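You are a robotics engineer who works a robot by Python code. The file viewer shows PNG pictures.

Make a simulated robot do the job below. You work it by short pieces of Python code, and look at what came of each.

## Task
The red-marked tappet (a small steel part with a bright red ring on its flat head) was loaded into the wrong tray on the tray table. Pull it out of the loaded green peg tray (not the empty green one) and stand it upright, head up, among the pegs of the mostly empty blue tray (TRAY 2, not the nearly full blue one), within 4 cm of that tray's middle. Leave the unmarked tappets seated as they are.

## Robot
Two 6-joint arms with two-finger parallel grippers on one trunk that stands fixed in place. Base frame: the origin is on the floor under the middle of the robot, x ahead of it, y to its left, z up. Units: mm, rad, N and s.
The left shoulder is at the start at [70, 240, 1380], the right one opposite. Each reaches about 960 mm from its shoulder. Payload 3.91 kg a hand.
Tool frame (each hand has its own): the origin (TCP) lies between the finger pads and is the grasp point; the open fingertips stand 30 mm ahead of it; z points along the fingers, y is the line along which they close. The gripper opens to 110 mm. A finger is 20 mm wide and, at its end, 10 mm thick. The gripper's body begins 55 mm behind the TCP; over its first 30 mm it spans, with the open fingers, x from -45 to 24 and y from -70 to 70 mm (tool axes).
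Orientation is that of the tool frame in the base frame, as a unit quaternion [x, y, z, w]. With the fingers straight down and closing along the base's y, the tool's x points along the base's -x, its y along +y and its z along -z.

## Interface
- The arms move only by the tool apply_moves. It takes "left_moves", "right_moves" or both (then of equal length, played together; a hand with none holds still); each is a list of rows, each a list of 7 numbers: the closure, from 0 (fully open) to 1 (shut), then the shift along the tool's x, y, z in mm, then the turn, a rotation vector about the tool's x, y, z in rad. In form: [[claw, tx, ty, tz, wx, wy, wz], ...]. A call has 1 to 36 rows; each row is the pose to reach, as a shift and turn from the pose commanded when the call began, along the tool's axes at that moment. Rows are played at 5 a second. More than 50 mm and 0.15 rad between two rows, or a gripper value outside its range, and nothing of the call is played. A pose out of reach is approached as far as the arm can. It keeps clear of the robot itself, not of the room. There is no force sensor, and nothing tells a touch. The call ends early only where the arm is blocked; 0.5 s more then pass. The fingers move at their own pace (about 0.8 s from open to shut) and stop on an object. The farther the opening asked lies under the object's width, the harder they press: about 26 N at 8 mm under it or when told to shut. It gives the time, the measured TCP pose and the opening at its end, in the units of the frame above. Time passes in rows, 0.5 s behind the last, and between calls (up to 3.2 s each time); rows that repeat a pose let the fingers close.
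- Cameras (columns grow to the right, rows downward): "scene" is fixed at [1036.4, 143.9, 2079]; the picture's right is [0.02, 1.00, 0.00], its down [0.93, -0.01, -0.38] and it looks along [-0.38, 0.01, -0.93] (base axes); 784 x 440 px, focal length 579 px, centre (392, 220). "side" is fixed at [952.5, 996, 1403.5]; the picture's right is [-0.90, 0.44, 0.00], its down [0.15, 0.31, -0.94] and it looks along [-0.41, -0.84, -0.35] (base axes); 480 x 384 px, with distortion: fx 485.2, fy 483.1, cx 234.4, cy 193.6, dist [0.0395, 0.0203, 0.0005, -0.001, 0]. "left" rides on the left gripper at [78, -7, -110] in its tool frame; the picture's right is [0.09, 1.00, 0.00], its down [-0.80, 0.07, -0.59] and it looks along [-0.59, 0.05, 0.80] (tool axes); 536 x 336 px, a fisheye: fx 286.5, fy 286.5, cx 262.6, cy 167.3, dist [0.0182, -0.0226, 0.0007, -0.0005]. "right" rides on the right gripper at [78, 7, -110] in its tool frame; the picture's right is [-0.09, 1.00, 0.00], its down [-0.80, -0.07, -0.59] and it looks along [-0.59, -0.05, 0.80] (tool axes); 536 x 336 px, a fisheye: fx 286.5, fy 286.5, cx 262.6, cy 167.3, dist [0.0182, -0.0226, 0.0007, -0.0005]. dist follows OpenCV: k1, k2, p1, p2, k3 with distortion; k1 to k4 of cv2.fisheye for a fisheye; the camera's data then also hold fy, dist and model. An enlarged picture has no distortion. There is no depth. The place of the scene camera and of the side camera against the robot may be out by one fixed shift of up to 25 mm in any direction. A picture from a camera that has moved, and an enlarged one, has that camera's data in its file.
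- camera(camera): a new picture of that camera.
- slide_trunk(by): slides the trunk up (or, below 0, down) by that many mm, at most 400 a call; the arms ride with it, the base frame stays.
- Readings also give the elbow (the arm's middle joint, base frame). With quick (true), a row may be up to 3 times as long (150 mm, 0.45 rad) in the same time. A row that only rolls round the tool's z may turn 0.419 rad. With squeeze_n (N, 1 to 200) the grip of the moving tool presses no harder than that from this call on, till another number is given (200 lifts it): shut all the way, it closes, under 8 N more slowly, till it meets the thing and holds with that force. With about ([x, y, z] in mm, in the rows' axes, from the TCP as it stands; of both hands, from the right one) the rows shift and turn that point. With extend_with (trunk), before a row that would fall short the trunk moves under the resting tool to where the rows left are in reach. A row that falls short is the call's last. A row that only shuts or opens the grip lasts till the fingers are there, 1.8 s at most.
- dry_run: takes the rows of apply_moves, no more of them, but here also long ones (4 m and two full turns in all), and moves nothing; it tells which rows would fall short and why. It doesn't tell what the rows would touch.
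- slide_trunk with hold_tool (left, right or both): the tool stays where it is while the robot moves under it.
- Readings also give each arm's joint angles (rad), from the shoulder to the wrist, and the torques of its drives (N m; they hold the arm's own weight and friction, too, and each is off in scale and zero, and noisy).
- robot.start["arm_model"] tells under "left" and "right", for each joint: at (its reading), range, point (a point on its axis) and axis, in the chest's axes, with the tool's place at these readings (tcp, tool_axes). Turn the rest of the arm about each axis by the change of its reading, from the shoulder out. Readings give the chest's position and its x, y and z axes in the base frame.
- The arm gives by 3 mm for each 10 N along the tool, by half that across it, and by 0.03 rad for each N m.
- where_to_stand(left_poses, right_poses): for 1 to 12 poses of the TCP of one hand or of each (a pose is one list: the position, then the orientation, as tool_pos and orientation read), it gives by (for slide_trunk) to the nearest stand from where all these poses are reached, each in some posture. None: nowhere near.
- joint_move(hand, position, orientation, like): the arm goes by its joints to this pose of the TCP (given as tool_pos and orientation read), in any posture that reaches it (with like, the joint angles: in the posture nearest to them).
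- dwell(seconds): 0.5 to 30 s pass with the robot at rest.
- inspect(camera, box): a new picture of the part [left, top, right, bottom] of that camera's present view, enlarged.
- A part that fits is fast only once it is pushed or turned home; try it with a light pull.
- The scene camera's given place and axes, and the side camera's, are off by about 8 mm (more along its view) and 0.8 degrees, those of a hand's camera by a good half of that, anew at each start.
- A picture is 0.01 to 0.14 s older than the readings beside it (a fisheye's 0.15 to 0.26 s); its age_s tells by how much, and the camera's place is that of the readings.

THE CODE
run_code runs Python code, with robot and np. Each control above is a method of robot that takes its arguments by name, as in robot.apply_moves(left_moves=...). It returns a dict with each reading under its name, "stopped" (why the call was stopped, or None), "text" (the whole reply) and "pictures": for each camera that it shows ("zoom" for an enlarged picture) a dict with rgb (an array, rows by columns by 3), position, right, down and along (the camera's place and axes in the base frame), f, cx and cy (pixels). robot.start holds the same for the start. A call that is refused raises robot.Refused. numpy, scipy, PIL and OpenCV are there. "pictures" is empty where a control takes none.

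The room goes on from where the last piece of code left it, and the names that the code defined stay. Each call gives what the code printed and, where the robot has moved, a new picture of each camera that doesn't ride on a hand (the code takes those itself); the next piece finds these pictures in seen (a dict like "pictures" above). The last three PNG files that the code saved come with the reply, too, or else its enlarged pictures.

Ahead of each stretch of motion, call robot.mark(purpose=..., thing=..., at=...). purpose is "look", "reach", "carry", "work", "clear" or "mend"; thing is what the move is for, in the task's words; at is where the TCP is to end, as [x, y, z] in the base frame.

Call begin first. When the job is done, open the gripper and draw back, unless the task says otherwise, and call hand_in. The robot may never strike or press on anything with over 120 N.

Request:
begin()

```text
The code runs in /workdir/runs/start0.
t: 0.0
left_tool_pos: [433.5, 542.8, 1245.0]
left_orientation: [0.0, 1.0, 0.001, -0.001]
left_gripper_width: 110.1
left_joint angles: [0.098, 1.642, 0.0, 1.93, 1.672, -1.637, 0.36]
left_joint torques: [8.41, 15.85, 4.85, 2.66, 0.1, -0.36, 0.17]
left_elbow: [85.2, 648.3, 1410.4]
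right_tool_pos: [450.1, -376.2, 1296.1]
right_orientation: [-0.001, 1.0, 0.0, 0.0]
right_gripper_width: 109.6
right_joint angles: [-0.253, 2.531, 0.0, 2.112, 2.353, -0.894, 0.387]
right_joint torques: [11.22, 11.44, -0.48, -5.93, -0.1, -0.17, -0.04]
right_elbow: [174.5, -475.9, 1699.6]
trunk travel left (down, up): [-875.0, 65.0]
chest position: [2.2, 0.4, 1379.8]
chest axes: [[1.0, 0.0, -0.002], [0.0, 1.0, -0.0007], [0.002, 0.0007, 1.0]]
at 0 s; pictures: scene, side
```

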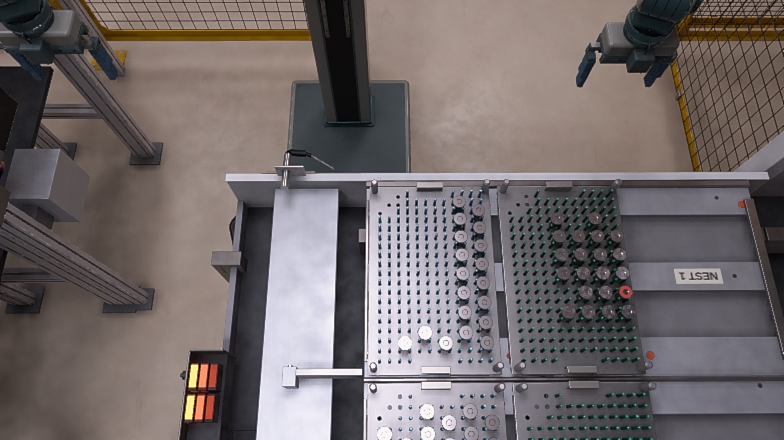

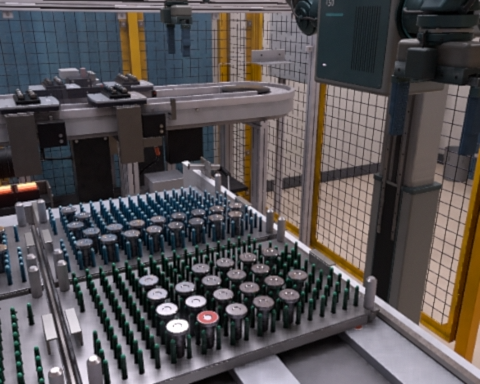

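```python
from PIL import Image
import cv2
print(robot.start.keys())
for k,v in robot.start['pictures'].items():
    print(k,{a:(b if a!='rgb' else b.shape) for a,b in v.items()})
def save(p,name,scale=1):
    im=Image.fromarray(np.asarray(p['rgb']).astype(np.uint8))
    if scale!=1: im=im.resize((int(im.width*scale),int(im.height*scale)),Image.LANCZOS)
    im.save(name)
z1=robot.inspect(camera='scene',box=[350,170,530,390])['pictures']['zoom']
z2=robot.inspect(camera='scene',box=[490,170,680,390])['pictures']['zoom']
z3=robot.inspect(camera='side',box=[120,240,320,360])['pictures']['zoom']
for z in (z1,z2,z3): print({a:(b if a!='rgb' else b.shape) for a,b in z.items()})
print(robot.start['arm_model'])
```

```text
dict_keys(['stopped', 'text', 't', 'left_tool_pos', 'left_orientation', 'left_gripper_width', 'left_joint angles', 'left_joint torques', 'left_elbow', 'right_tool_pos', 'right_orientation', 'right_gripper_width', 'right_joint angles', 'right_joint torques', 'right_elbow', 'trunk travel left (down, up)', 'chest position', 'chest axes', 'pictures', 'arm_model'])
scene {'position': array([1036.4,  143.9, 2079. ]), 'right': array([0.0159, 0.9999, 0.    ]), 'down': array([ 0.926 , -0.0147, -0.3773]), 'along': array([-0.3773,  0.006 , -0.9261]), 'f': 579.0, 'cx': 392.0, 'cy': 220.0, 'age_s': 0.02, 'rgb': (440, 784, 3)}
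right {'position': array([ 372.5, -368.6, 1406.5]), 'right': array([ 8.780e-02,  9.961e-01, -3.000e-04]), 'down': array([ 0.8021, -0.0705,  0.5931]), 'along': array([ 0.5908, -0.0523, -0.8051]), 'f': 286.5, 'cx': 262.6, 'cy': 167.3, 'fy': 286.5, 'dist': array([ 0.0182, -0.0226,  0.0007, -0.0005]), 'model': 'fisheye', 'age_s': 0.22, 'rgb': (336, 536, 3)}
left {'position': array([ 355.2,  535.9, 1354.8]), 'right': array([-8.830e-02,  9.961e-01, -2.000e-04]), 'down': array([0.8027, 0.0712, 0.5921]), 'along': array([ 0.5898,  0.0521, -0.8059]), 'f': 286.5, 'cx': 262.6, 'cy': 167.3, 'fy': 286.5, 'dist': array([ 0.0182, -0.0226,  0.0007, -0.0005]), 'model': 'fisheye', 'age_s': 0.213, 'rgb': (336, 536, 3)}
side {'position': array([ 952.5,  996. , 1403.5]), 'right': array([-0.8975,  0.441 ,  0.    ]), 'down': array([ 0.1544,  0.3141, -0.9367]), 'along': array([-0.4132, -0.8407, -0.35  ]), 'f': 485.2, 'cx': 234.4, 'cy': 193.6, 'fy': 483.1, 'dist': array([ 0.0395,  0.0203,  0.0005, -0.001 ,  0.    ]), 'model': 'radial', 'age_s': 0.03, 'rgb': (384, 480, 3)}
{'position': array([1036.4,  143.9, 2079. ]), 'right': array([0.0159, 0.9999, 0.    ]), 'down': array([ 0.926 , -0.0147, -0.3773]), 'along': array([-0.3773,  0.006 , -0.9261]), 'f': 1158.0, 'cx': 296.0, 'cy': 100.0, 'age_s': 0.02, 'rgb': (440, 784, 3)}
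{'position': array([1036.4,  143.9, 2079. ]), 'right': array([0.0159, 0.9999, 0.    ]), 'down': array([ 0.926 , -0.0147, -0.3773]), 'along': array([-0.3773,  0.006 , -0.9261]), 'f': 1158.0, 'cx': 6.0, 'cy': 100.0, 'age_s': 0.02, 'rgb': (440, 784, 3)}
{'position': array([ 952.5,  996. , 1403.5]), 'right': array([-0.8975,  0.441 ,  0.    ]), 'down': array([ 0.1544,  0.3141, -0.9367]), 'along': array([-0.4132, -0.8407, -0.35  ]), 'f': 1167.3, 'cx': 274.2, 'cy': -63.9, 'age_s': 0.03, 'rgb': (384, 480, 3)}
{'left': {'at': [0.09809, 1.6427, 0.0, 1.92999, 1.6722, -1.63712, 0.35884], 'range': [[-1.15192, 2.96706], [-0.40143, 2.56563], [0.0, 0.0], [0.03491, 2.51327], [-2.86234, 2.86234], [-2.00713, 2.00713], [-3.00197, 3.00197]], 'point': [[67.2, 164.8, 0.9], [67.2, 239.0, 1.0], [66.3, 361.7, 9.9], [84.1, 647.9, 32.6], [198.6, 626.2, 42.5], [427.2, 540.4, 59.2], [427.4, 540.4, 4.2]], 'axis': [[0.0, -1.0, -0.0007], [0.995, -0.0001, 0.1], [0.0, 0.0, 0.0], [0.0997, 0.0726, -0.9924], [-0.934, 0.3506, -0.0682], [-0.3513, -0.9363, -0.0018], [-0.0025, -0.001, 1.0]], 'slides': [False, False, False, False, False, False, False], 'tcp': [427.7, 540.6, -130.8], 'tool_axes': [[-1.0, 0.0, -0.0025], [0.0, 1.0, 0.001], [0.0025, 0.001, -1.0]]}, 'right': {'at': [-0.25395, 2.5316, 0.0, 2.11272, 2.35253, -0.89431, 0.38764], 'range': [[-1.15192, 2.96706], [-0.40143, 2.56563], [0.0, 0.0], [0.03491, 2.51327], [-2.86234, 2.86234], [-2.00713, 2.00713], [-3.00197, 3.00197]], 'point': [[67.2, -166.8, 0.7], [67.2, -241.0, 0.7], [92.3, -311.5, 98.2], [170.3, -476.1, 320.9], [267.2, -451.9, 260.2], [444.6, -379.4, 107.8], [444.8, -379.3, 52.8]], 'axis': [[0.0, -1.0, -0.0007], [-0.9685, -0.0002, 0.2492], [0.0, 0.0, 0.0], [0.1428, 0.8192, 0.5554], [0.7244, 0.2959, -0.6226], [0.378, -0.9258, -0.0002], [0.0039, 0.0018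, -1.0]], 'slides': [False, False, False, False, False, False, False], 'tcp': [445.3, -379.1, -82.2], 'tool_axes': [[-1.0, 0.0, -0.0039], [-0.0001, 1.0, 0.0018], [0.0039, 0.0018, -1.0]]}}
at 0 s; pictures: 002_zoom.png, 003_zoom.png, 004_zoom.png
```

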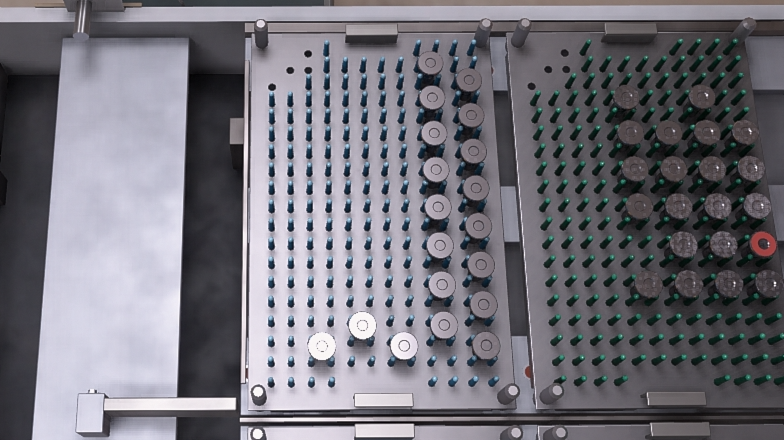

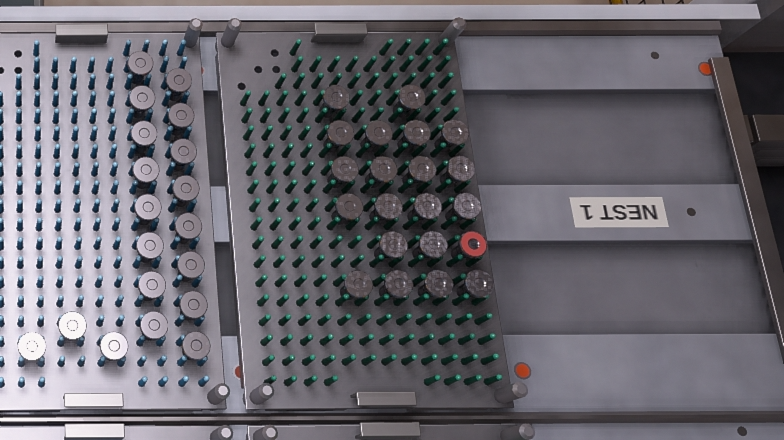

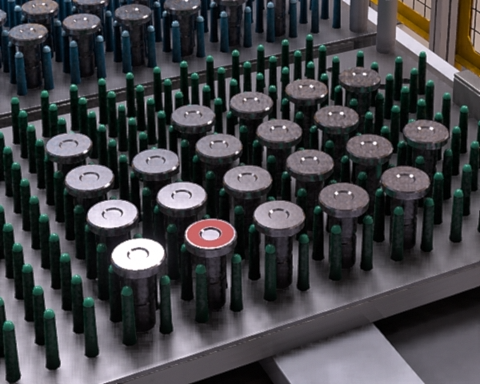

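```python
za=robot.inspect(camera='scene',box=[570,260,670,330])['pictures']['zoom']
zb=robot.inspect(camera='side',box=[165,290,255,362])['pictures']['zoom']
zc=robot.inspect(camera='scene',box=[380,240,510,320])['pictures']['zoom']
for z in (za,zb,zc): print({a:(b if a!='rgb' else b.shape) for a,b in z.items()})
save(za,'a.png',1.5);save(zb,'b.png',2);save(zc,'c.png',1.5)
```

```text
{'position': array([1036.4,  143.9, 2079. ]), 'right': array([0.0159, 0.9999, 0.    ]), 'down': array([ 0.926 , -0.0147, -0.3773]), 'along': array([-0.3773,  0.006 , -0.9261]), 'f': 3639.4, 'cx': -1041.1, 'cy': -251.4, 'age_s': 0.02, 'rgb': (440, 784, 3)}
{'position': array([ 952.5,  996. , 1403.5]), 'right': array([-0.8975,  0.441 ,  0.    ]), 'down': array([ 0.1544,  0.3141, -0.9367]), 'along': array([-0.4132, -0.8407, -0.35  ]), 'f': 2595.0, 'cx': 369.7, 'cy': -516.1, 'age_s': 0.03, 'rgb': (384, 480, 3)}
{'position': array([1036.4,  143.9, 2079. ]), 'right': array([0.0159, 0.9999, 0.    ]), 'down': array([ 0.926 , -0.0147, -0.3773]), 'along': array([-0.3773,  0.006 , -0.9261]), 'f': 3184.5, 'cx': 100.5, 'cy': -110.0, 'age_s': 0.02, 'rgb': (440, 784, 3)}
at 0 s; pictures: a.png, b.png, c.png
```

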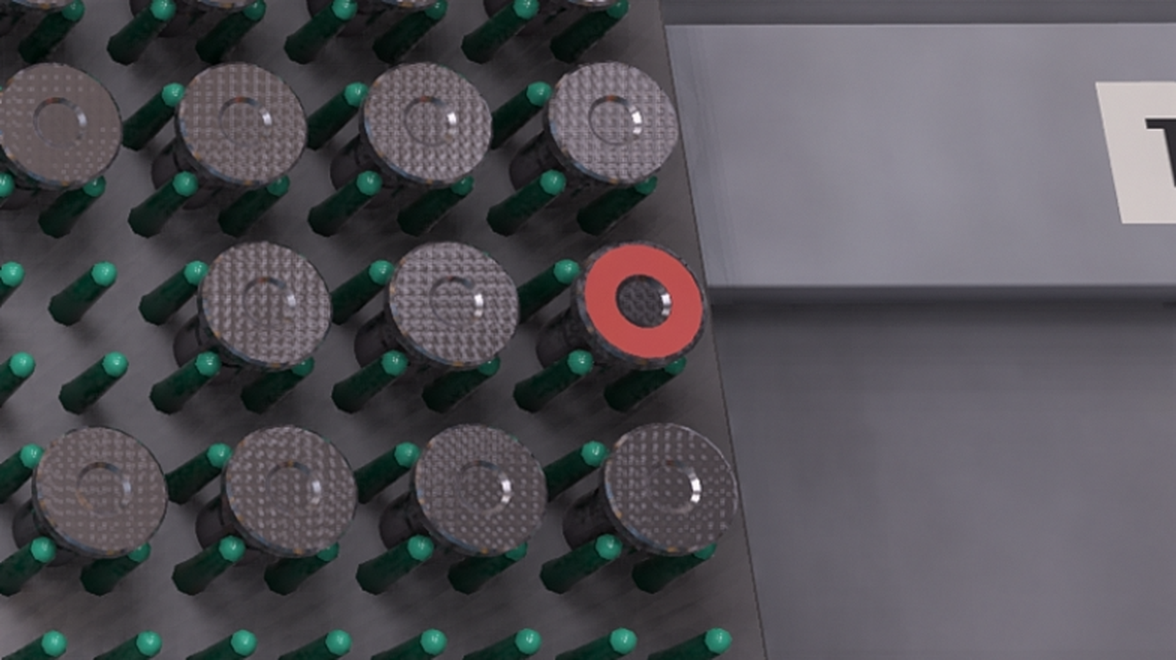

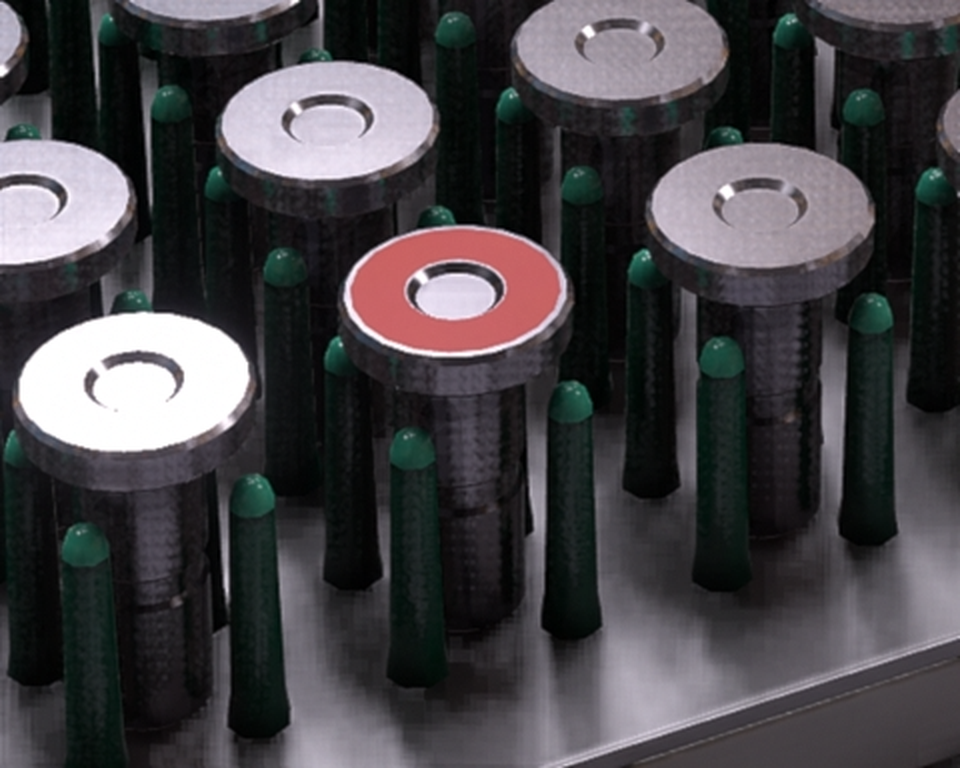

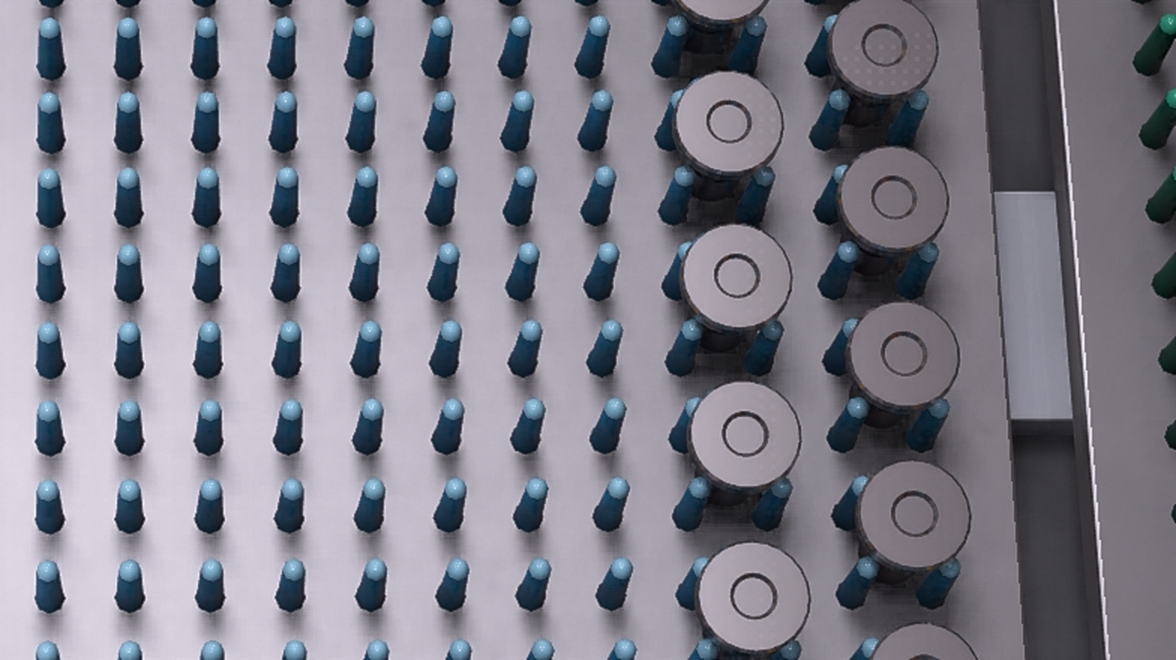

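```python
def ray(p,u,v):
    f=p['f'];fy=p.get('fy',f)
    m=p.get('model')
    if m=='fisheye':
        K=np.array([[f,0,p['cx']],[0,fy,p['cy']],[0,0,1.]])
        x,y=cv2.fisheye.undistortPoints(np.array([[[u,v]]],float),K,np.array(p['dist'],float))[0,0]
    elif m=='radial':
        K=np.array([[f,0,p['cx']],[0,fy,p['cy']],[0,0,1.]])
        x,y=cv2.undistortPoints(np.array([[[u,v]]],float),K,np.array(p['dist'],float))[0,0]
    else:
        x=(u-p['cx'])/f;y=(v-p['cy'])/fy
    d=x*np.array(p['right'])+y*np.array(p['down'])+np.array(p['along'])
    return np.array(p['position'],float),d/np.linalg.norm(d)
def tri(*rays):
    A=np.zeros((3,3));b=np.zeros(3)
    for o,d in rays:
        M=np.eye(3)-np.outer(d,d);A+=M;b+=M@o
    X=np.linalg.solve(A,b)
    return X,[float(np.linalg.norm(np.cross(X-o,d))) for o,d in rays]
def onz(r,z):
    o,d=r;return o+d*(z-o[2])/d[2]
def proj(p,X):
    X=np.atleast_2d(np.array(X,float))-np.array(p['position'])
    c=np.stack([X@np.array(p['right']),X@np.array(p['down']),X@np.array(p['along'])],1)
    f=p['f'];fy=p.get('fy',f);K=np.array([[f,0,p['cx']],[0,fy,p['cy']],[0,0,1.]])
    m=p.get('model')
    if m=='fisheye':
        return cv2.fisheye.projectPoints(c[:,None,:],np.zeros(3),np.zeros(3),K,np.array(p['dist'],float))[0][:,0]
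    d=np.array(p['dist'],float) if m=='radial' else np.zeros(5)
    return cv2.projectPoints(c,np.zeros(3),np.zeros(3),K,d)[0][:,0]
X,e=tri(ray(za,643.5/1.5,300.5/1.5),ray(zb,455/2,290/2));print(X,e)
for nm,a,b in [('nb+x',(671,489),(135,381)),('nb-x',(615,120),(760,203)),('nb-y',(456,301),(328,120))]:
    print(nm,tri(ray(za,a[0]/1.5,a[1]/1.5),ray(zb,b[0]/2,b[1]/2)))
print('head dia',np.linalg.norm(X-za['position'])*(132/1.5)/za['f'], np.linalg.norm(X-zb['position'])*(234/2)/zb['f'])
L0=robot.camera(camera='left')['pictures']['left'];R0=robot.camera(camera='right')['pictures']['right']
save(L0,'l.png',2);save(R0,'r.png',2)
```

```text
[ 773.41957959  563.30731745 1078.99678258] [0.07892139790658485, 0.07892139790680876]
nb+x (array([ 809.20815167,  562.63076529, 1078.39071047]), [0.019386093826387268, 0.019386093826291])
nb-x (array([ 737.81754018,  563.76769846, 1079.39415817]), [0.2535333485771555, 0.25353334857724474])
nb-y (array([ 773.33714045,  527.76652105, 1079.40717753]), [0.34730879315896573, 0.3473087931587429])
head dia 26.98046021230662 25.687360126601725
at 0 s; pictures: l.png, r.png
```

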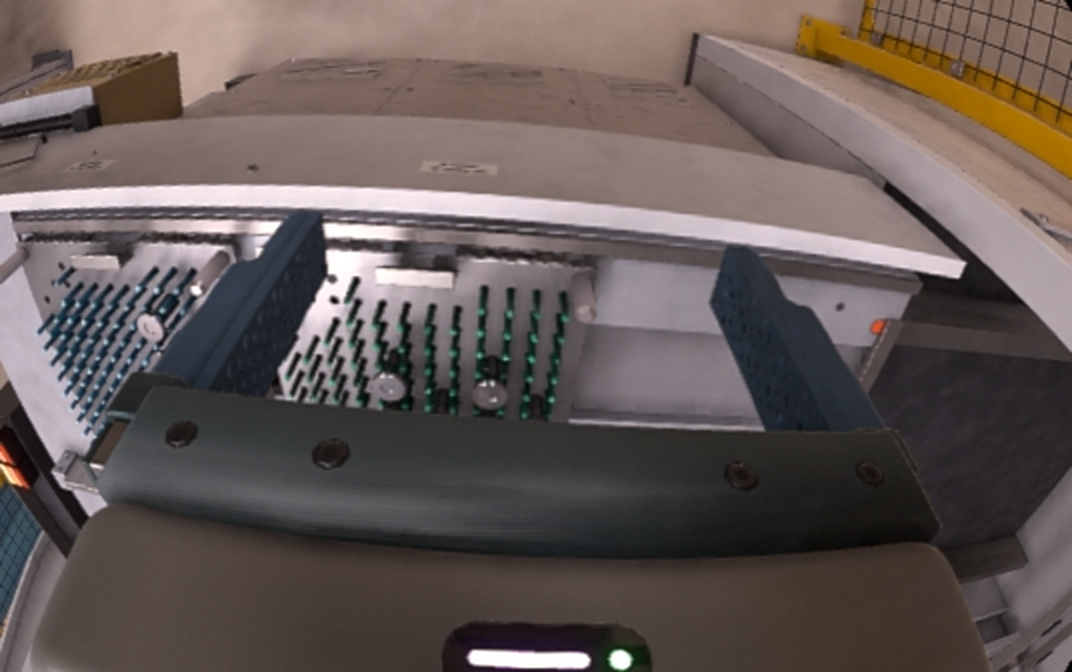

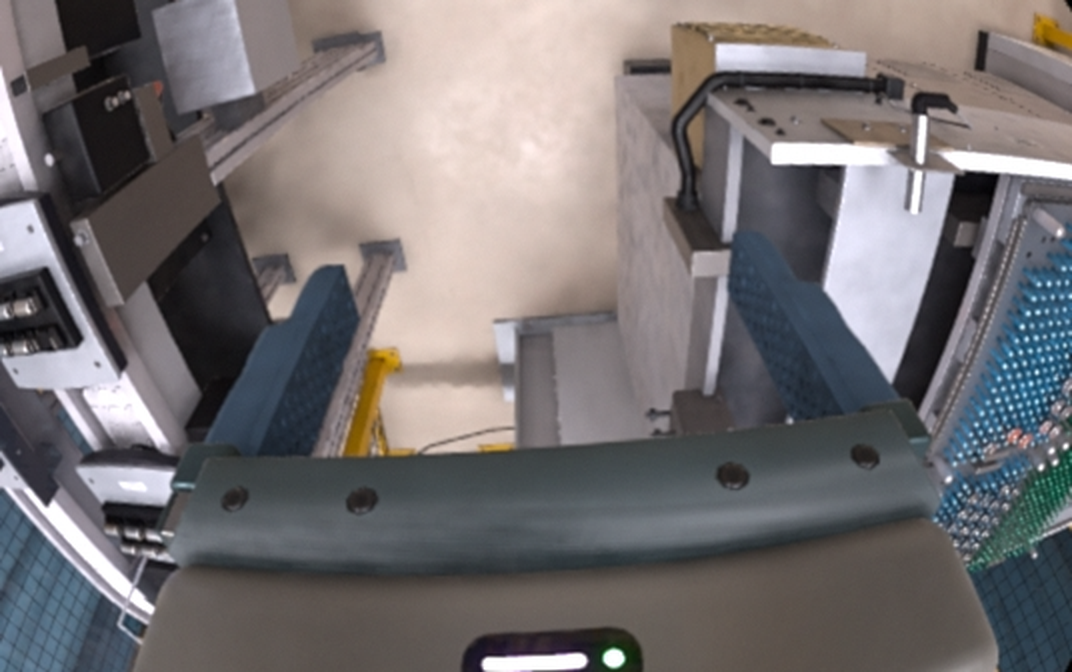

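```python
g1=robot.inspect(camera='side',box=[370,50,480,170])['pictures']['zoom']
g2=robot.inspect(camera='scene',box=[565,10,695,100])['pictures']['zoom']
g3=robot.inspect(camera='left',box=[0,50,290,160])['pictures']['zoom']
save(g1,'a.png',2);save(g2,'b.png',1.5);save(g3,'c.png',2)
for z in (g1,g2,g3): print({a:(b if a!='rgb' else b.shape) for a,b in z.items()})
```

```text
{'position': array([ 952.5,  996. , 1403.5]), 'right': array([-0.8975,  0.441 ,  0.    ]), 'down': array([ 0.1544,  0.3141, -0.9367]), 'along': array([-0.4132, -0.8407, -0.35  ]), 'f': 1554.9, 'cx': -305.9, 'cy': 459.3, 'age_s': 0.03, 'rgb': (384, 480, 3)}
{'position': array([1036.4,  143.9, 2079. ]), 'right': array([0.0159, 0.9999, 0.    ]), 'down': array([ 0.926 , -0.0147, -0.3773]), 'along': array([-0.3773,  0.006 , -0.9261]), 'f': 2830.7, 'cx': -771.6, 'cy': 1026.7, 'age_s': 0.02, 'rgb': (440, 784, 3)}
{'position': array([ 355.2,  535.9, 1354.8]), 'right': array([-8.830e-02,  9.961e-01, -2.000e-04]), 'down': array([0.8027, 0.0712, 0.5921]), 'along': array([ 0.5898,  0.0521, -0.8059]), 'f': 345.7, 'cx': 500.8, 'cy': 384.1, 'age_s': 0.213, 'rgb': (536, 536, 3)}
at 0 s; pictures: a.png, b.png, c.png
```

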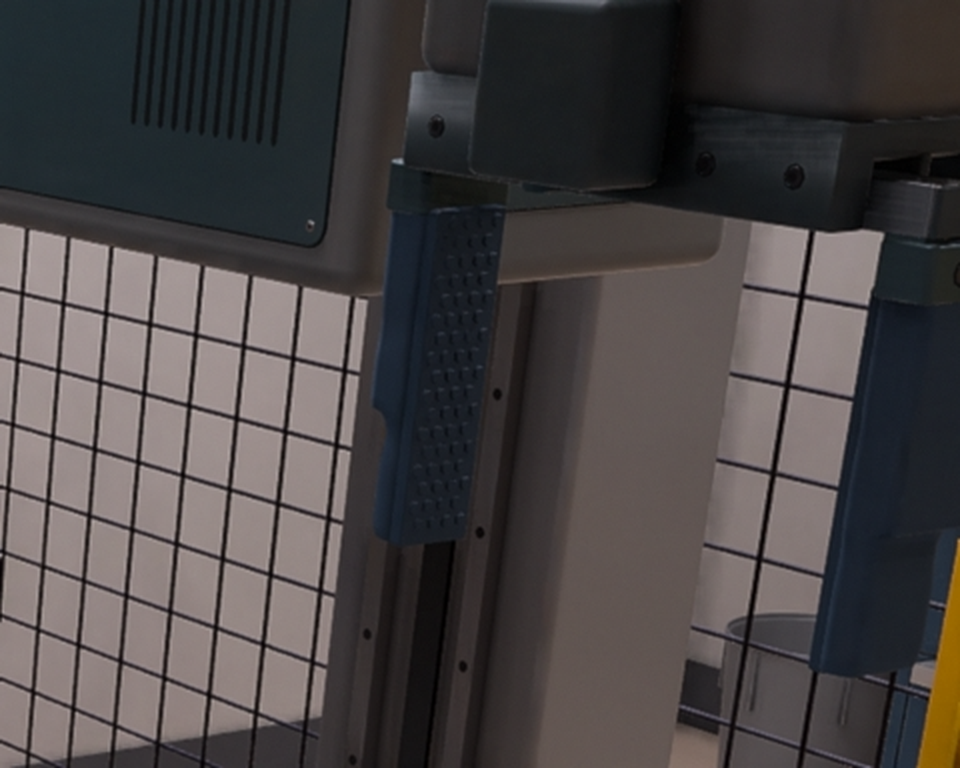

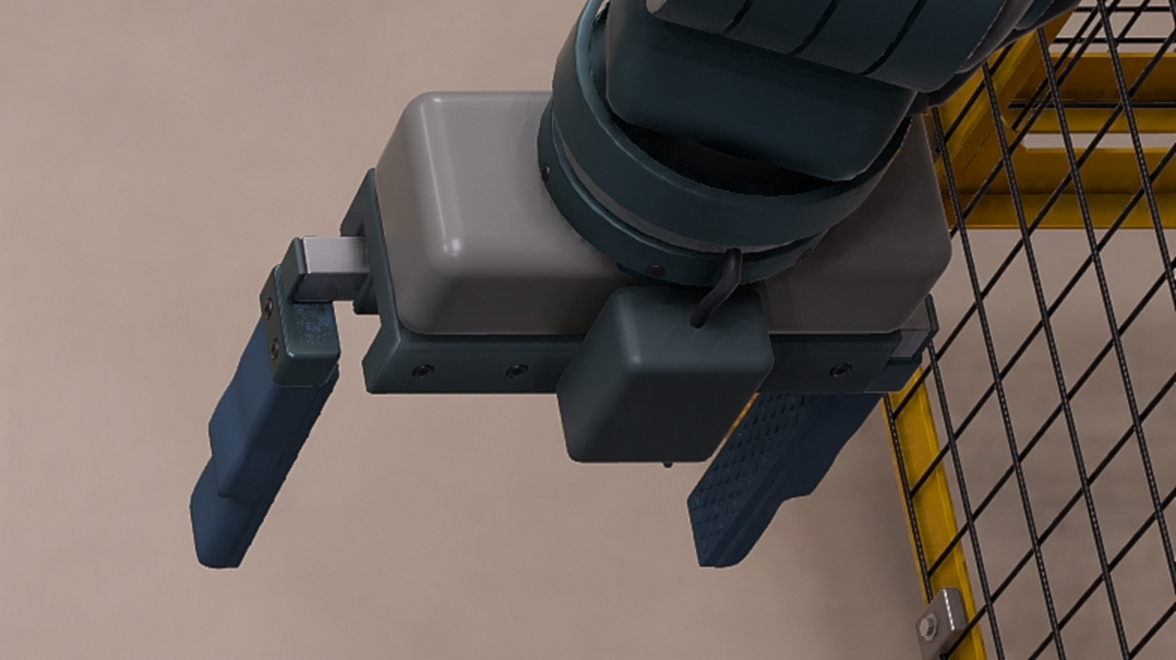

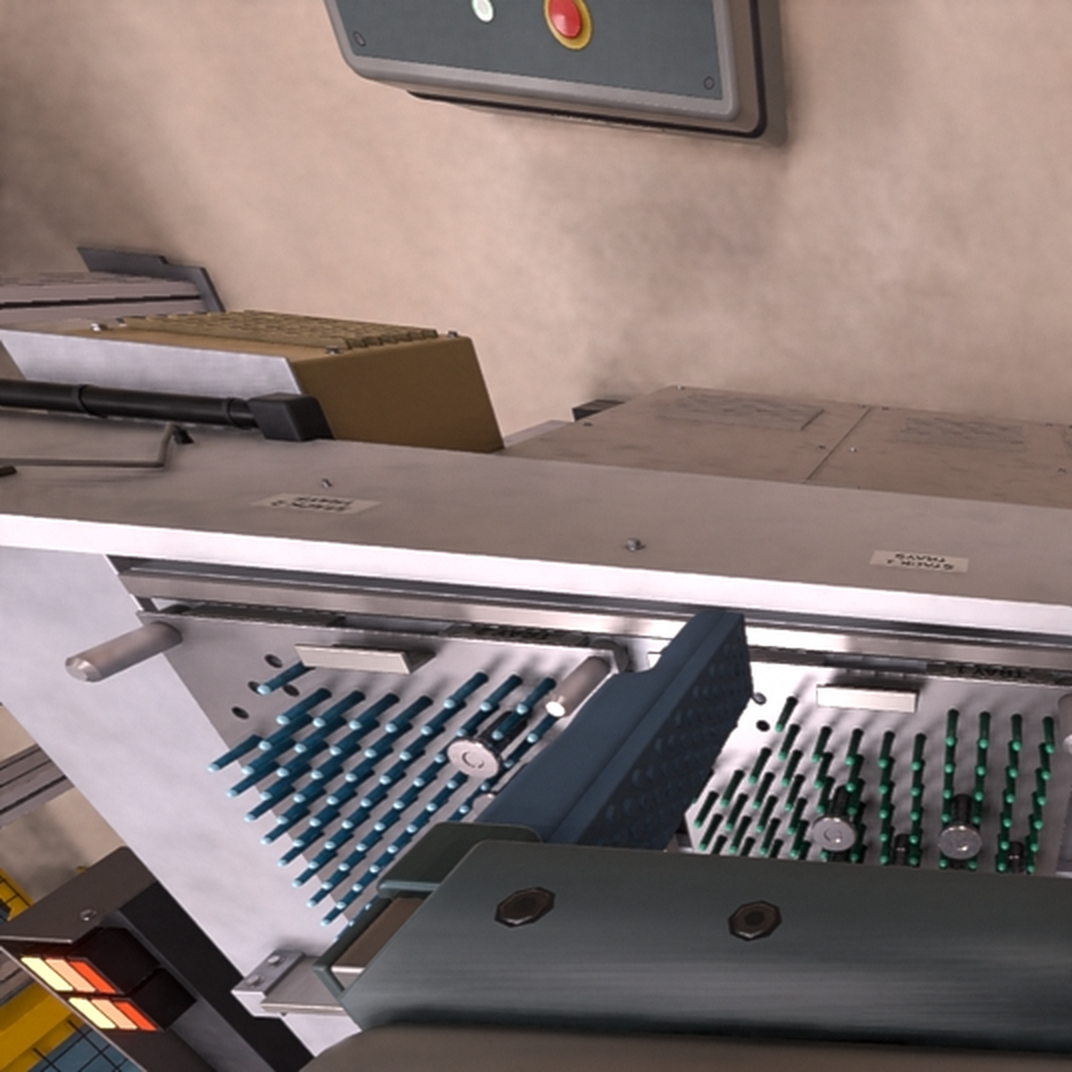

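```python
h1=robot.inspect(camera='left',box=[65,100,125,135])['pictures']['zoom']
h2=robot.inspect(camera='scene',box=[350,370,680,440])['pictures']['zoom']
h3=robot.inspect(camera='side',box=[40,170,290,290])['pictures']['zoom']
Image.fromarray(h1['rgb']).rotate(180).resize((1072,int(1072*h1['rgb'].shape[0]/h1['rgb'].shape[1])),Image.LANCZOS).save('a.png');save(h2,'b.png',1.5);save(h3,'c.png',2.5)
```

```text
at 0 s; pictures: a.png, b.png, c.png
```

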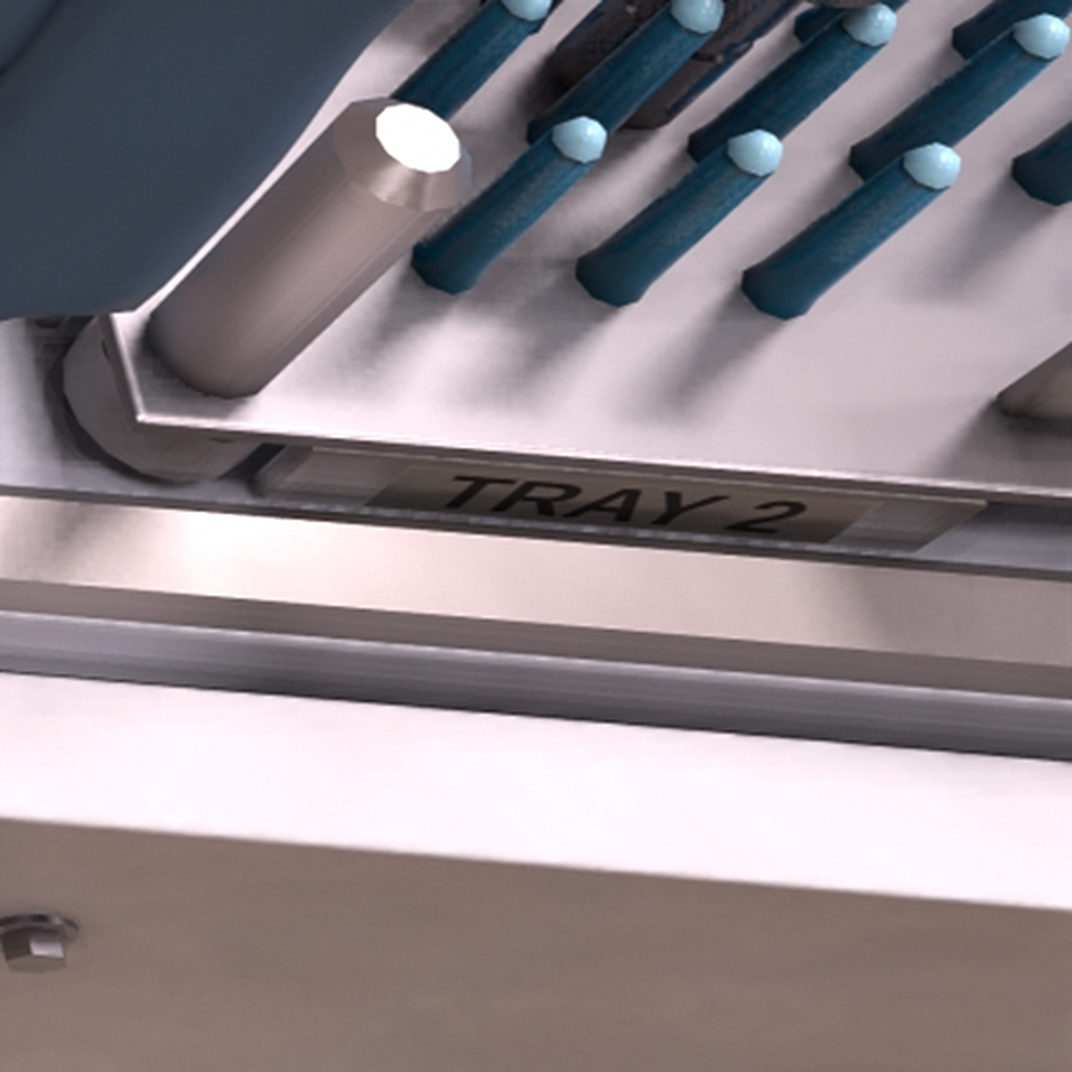

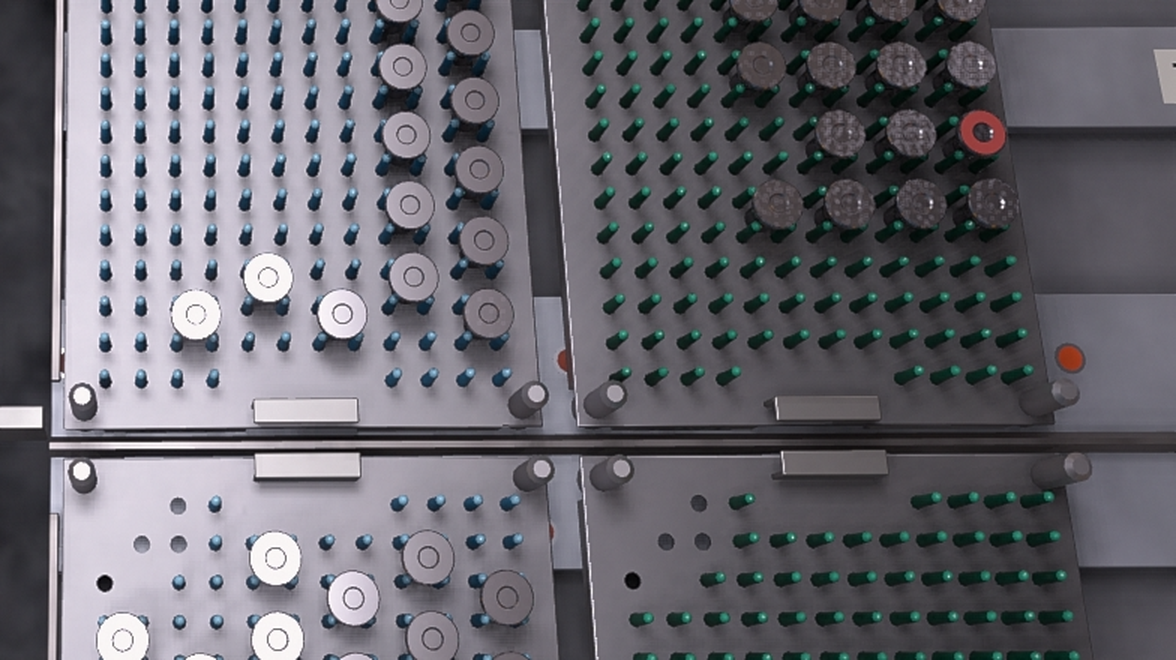

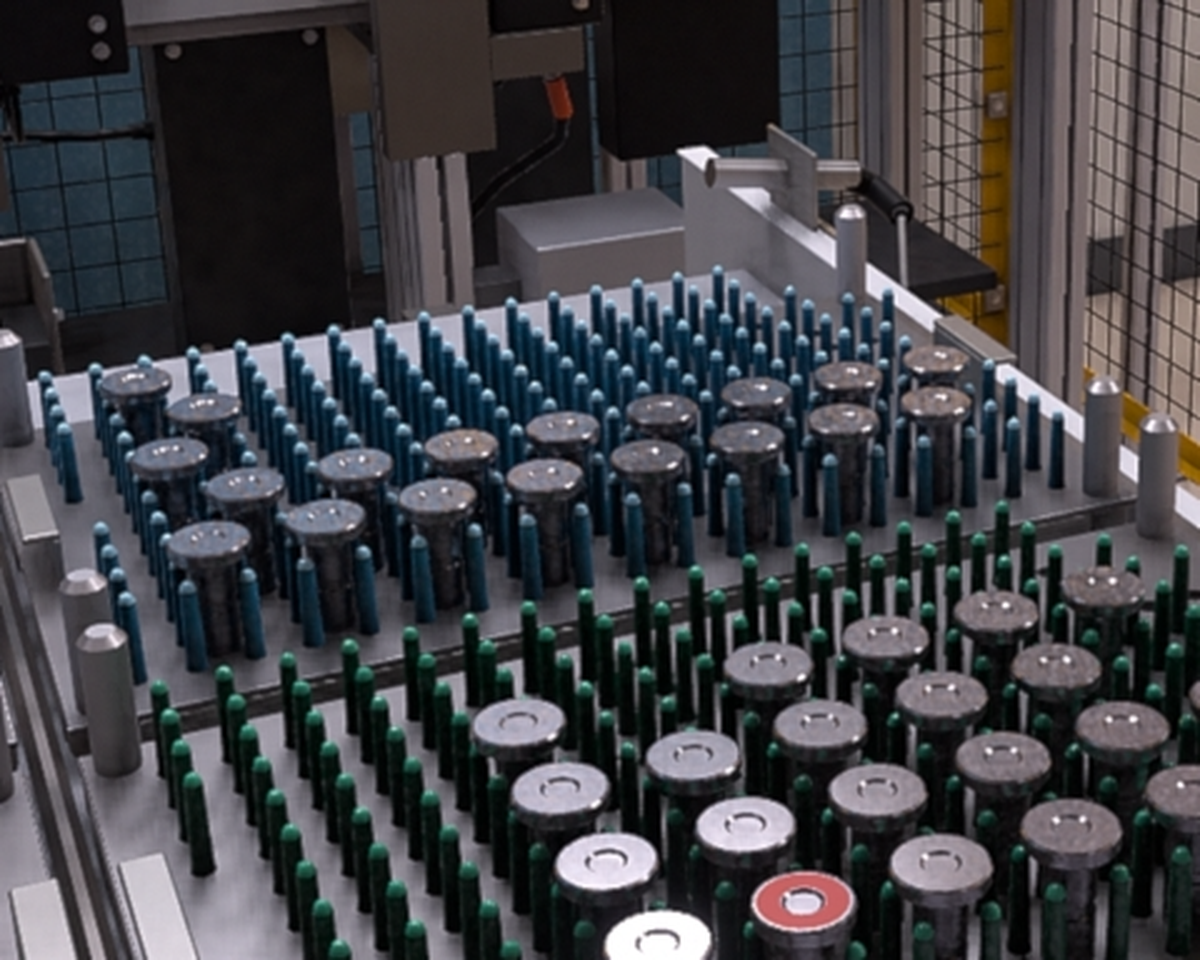

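```python
# peg tips next to red
print('tip(+x,-y of red)',tri(ray(za,580/1.5,362/1.5),ray(zb,340/2,355/2)))
print('tip(+x,+y of red)',tri(ray(za,674/1.5,363/1.5),ray(zb,412/2,447/2)))
print('base(+x,+y)',tri(ray(za,622/1.5,394/1.5),ray(zb,417/2,669/2)))
print('base(+x,-y)',tri(ray(za,532/1.5,393/1.5),ray(zb,353/2,572/2)))
# head heights
P=onz(ray(zb,455/2,290/2),1079)
for dz in (0,-5,-6,-40,-45,-50): print(dz,proj(zb,P+[0,0,dz])*2)
# blue tray posts
print('post +x+y',tri(ray(h2,534/1.5,394/1.5),ray(h3,84/2.5,575/2.5)))
print('post -x+y',tri(ray(z1,486,24),ray(h3,1103/2.5,382/2.5)))
print('post -x-y',tri(ray(z1,261,24),ray(h3,850/2.5,210/2.5)))
print('post +x-y',tri(ray(h2,82/1.5,396/1.5),ray(h3,5/2.5,335/2.5)))
from scipy.spatial.transform import Rotation as Rot
st=robot.start
Rl=Rot.from_quat(st['left_orientation']).as_matrix();pl=np.array(st['left_tool_pos'])
def box_pts(w):
    pts=[]
    for s in (-1,1):
        for x in (-10,10):
            for y in (w/2,w/2+10):
                pts.append([x,s*y,30])
    return np.array(pts,float)
from PIL import ImageDraw
def overlay(p,pts,name,scale=2,col=(0,255,0),r=2):
    im=Image.fromarray(p['rgb']);im=im.resize((int(im.width*scale),int(im.height*scale)),Image.LANCZOS);d=ImageDraw.Draw(im)
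    for u,v in proj(p,pts):
        u=(u+.5)*scale-.5;v=(v+.5)*scale-.5
        d.ellipse([u-r,v-r,u+r,v+r],fill=col)
    im.save(name)
W=pl+box_pts(110)@Rl.T
overlay(g1,W,'a.png',2);overlay(g2,W,'b.png',1.5);overlay(L0,W,'c.png',2)
```

```text
tip(+x,-y of red) (array([ 782.65419624,  553.83000952, 1067.85149562]), [0.4774415337918051, 0.4774415337917409])
tip(+x,+y of red) (array([ 782.44739614,  571.88575643, 1067.57725231]), [0.12562192975527559, 0.12562192975537537])
base(+x,+y) (array([ 782.09792145,  572.3321133 , 1039.7764687 ]), [0.5004922351661433, 0.5004922351662545])
base(+x,-y) (array([ 781.97970412,  554.67193956, 1040.13099821]), [0.7657923102498051, 0.7657923102497215])
0 [[455.44018324 289.80104245]]
-5 [[456.33874485 329.57093742]]
-6 [[456.51777519 337.49473205]]
-40 [[462.47289607 601.06545285]]
-45 [[463.32756723 638.89277821]]
-50 [[464.17697914 676.48733146]]
post +x+y (array([ 900.85652316,  327.27574758, 1085.68416499]), [2.4614030776228186, 2.461403077623])
post -x+y (array([ 557.52865708,  332.00571848, 1086.33887693]), [0.6714031609326796, 0.6714031609326203])
post -x-y (array([ 557.24256299,  117.71909741, 1088.24519364]), [2.6897765697364813, 2.689776569736512])
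post +x-y (array([ 899.74754387,  114.27770469, 1087.6828394 ]), [3.523730828101078, 3.5237308281010096])
at 0 s; pictures: a.png, b.png, c.png
```

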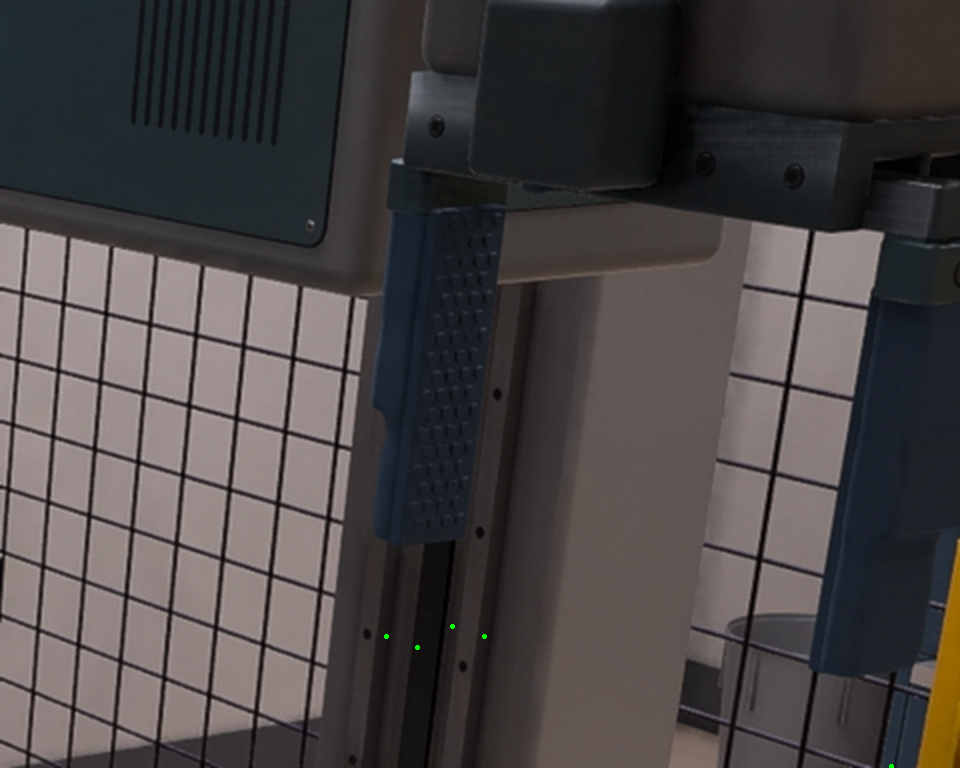

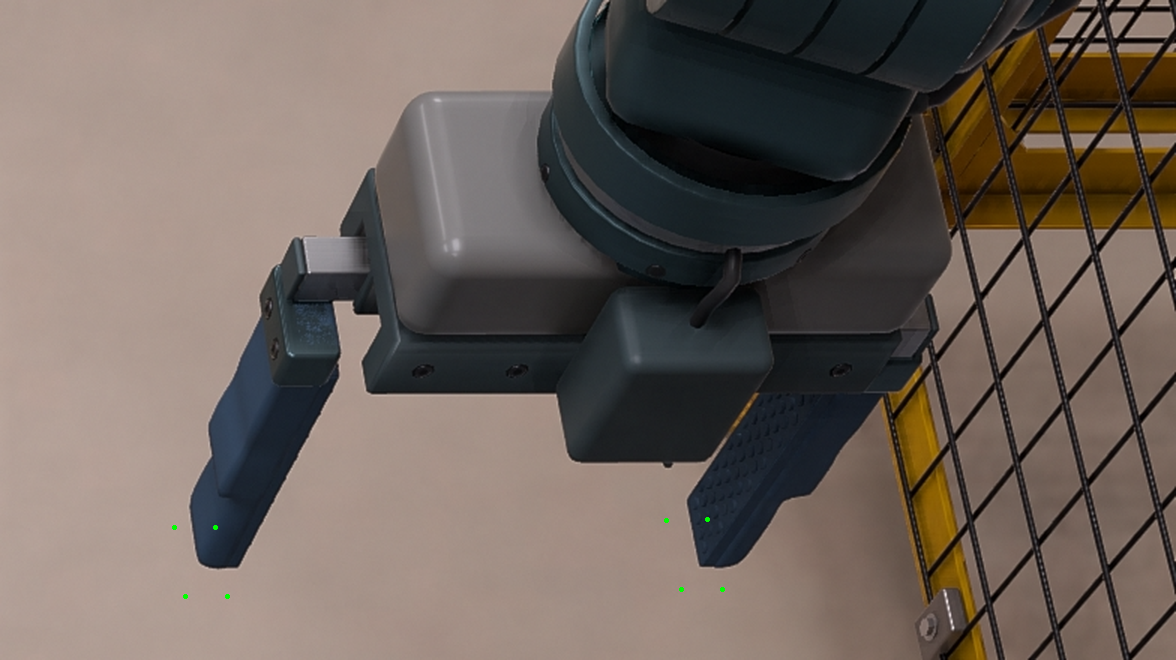

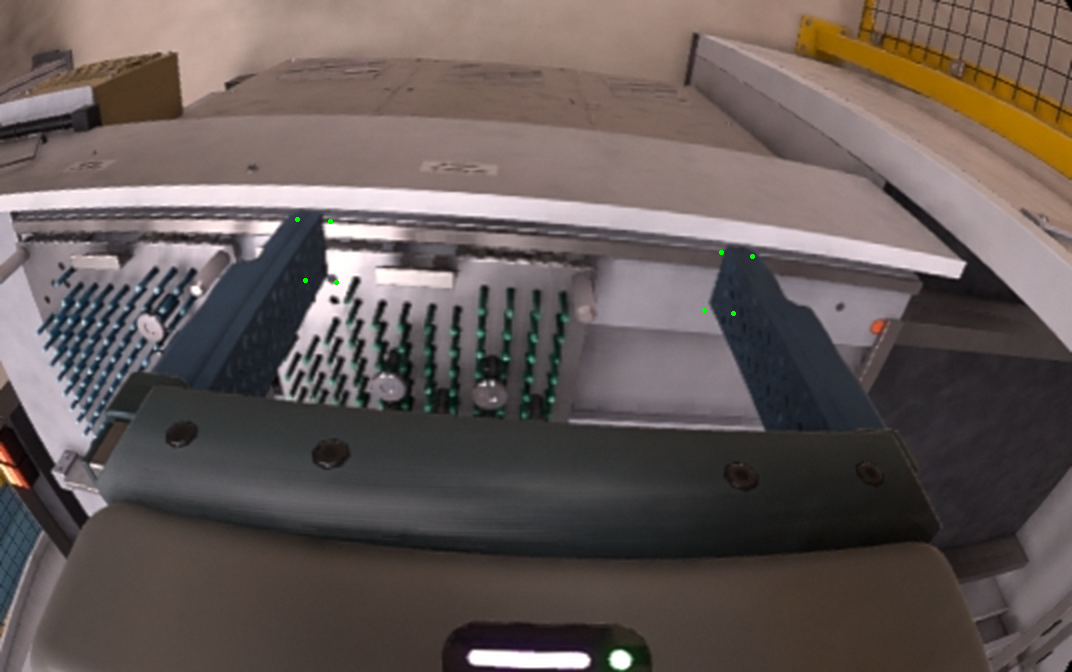

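```python
def Z(cam,box): 
    p=robot.inspect(camera=cam,box=[int(b) for b in box])['pictures']['zoom'];p['cam']=cam;return p
tiles_scene=[Z('scene',[x,y,x+130,y+73]) for x in (365,450,535) for y in (178,244,310)]
tiles_side=[Z('side',[x,y,x+100,y+80]) for (x,y) in [(40,185),(120,180),(200,185),(60,240),(150,235),(240,235),(280,265),(80,300),(165,290)]]
tiles_left=[Z('left',b) for b in ([10,110,110,210],[130,125,220,215],[205,125,295,215])]
tiles_right=[Z('right',b) for b in ([455,100,536,180],[455,170,536,260])]
def montage(ps,name,ncol,scale=1):
    h=max(p['rgb'].shape[0] for p in ps);w=max(p['rgb'].shape[1] for p in ps)
    nr=(len(ps)+ncol-1)//ncol
    M=np.zeros((nr*h,ncol*w,3),np.uint8)
    for i,p in enumerate(ps):
        a=p['rgb'];M[(i//ncol)*h:(i//ncol)*h+a.shape[0],(i%ncol)*w:(i%ncol)*w+a.shape[1]]=a
    im=Image.fromarray(M)
    if scale!=1: im=im.resize((int(im.width*scale),int(im.height*scale)),Image.LANCZOS)
    im.save(name)
montage(tiles_left,'a.png',3);montage(tiles_right,'b.png',2);montage(tiles_side,'c.png',3)
for p in tiles_left+tiles_right: print({a:(b if a!='rgb' else b.shape) for a,b in p.items()})
```

```text
{'position': array([ 355.2,  535.9, 1354.8]), 'right': array([-8.830e-02,  9.961e-01, -2.000e-04]), 'down': array([0.8027, 0.0712, 0.5921]), 'along': array([ 0.5898,  0.0521, -0.8059]), 'f': 821.5, 'cx': 1018.0, 'cy': 298.0, 'age_s': 0.213, 'rgb': (536, 536, 3), 'cam': 'left'}
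{'position': array([ 355.2,  535.9, 1354.8]), 'right': array([-8.830e-02,  9.961e-01, -2.000e-04]), 'down': array([0.8027, 0.0712, 0.5921]), 'along': array([ 0.5898,  0.0521, -0.8059]), 'f': 1520.3, 'cx': 763.7, 'cy': 251.9, 'age_s': 0.213, 'rgb': (536, 536, 3), 'cam': 'left'}
{'position': array([ 355.2,  535.9, 1354.8]), 'right': array([-8.830e-02,  9.961e-01, -2.000e-04]), 'down': array([0.8027, 0.0712, 0.5921]), 'along': array([ 0.5898,  0.0521, -0.8059]), 'f': 1668.6, 'cx': 343.6, 'cy': 251.5, 'age_s': 0.213, 'rgb': (536, 536, 3), 'cam': 'left'}
{'position': array([ 372.5, -368.6, 1406.5]), 'right': array([ 8.780e-02,  9.961e-01, -3.000e-04]), 'down': array([ 0.8021, -0.0705,  0.5931]), 'along': array([ 0.5908, -0.0523, -0.8051]), 'f': 792.8, 'cx': -627.7, 'cy': 384.9, 'age_s': 0.22, 'rgb': (536, 536, 3), 'cam': 'right'}
{'position': array([ 372.5, -368.6, 1406.5]), 'right': array([ 8.780e-02,  9.961e-01, -3.000e-04]), 'down': array([ 0.8021, -0.0705,  0.5931]), 'along': array([ 0.5908, -0.0523, -0.8051]), 'f': 738.7, 'cx': -584.5, 'cy': 73.8, 'age_s': 0.22, 'rgb': (536, 536, 3), 'cam': 'right'}
at 0 s; pictures: a.png, b.png, c.png
```

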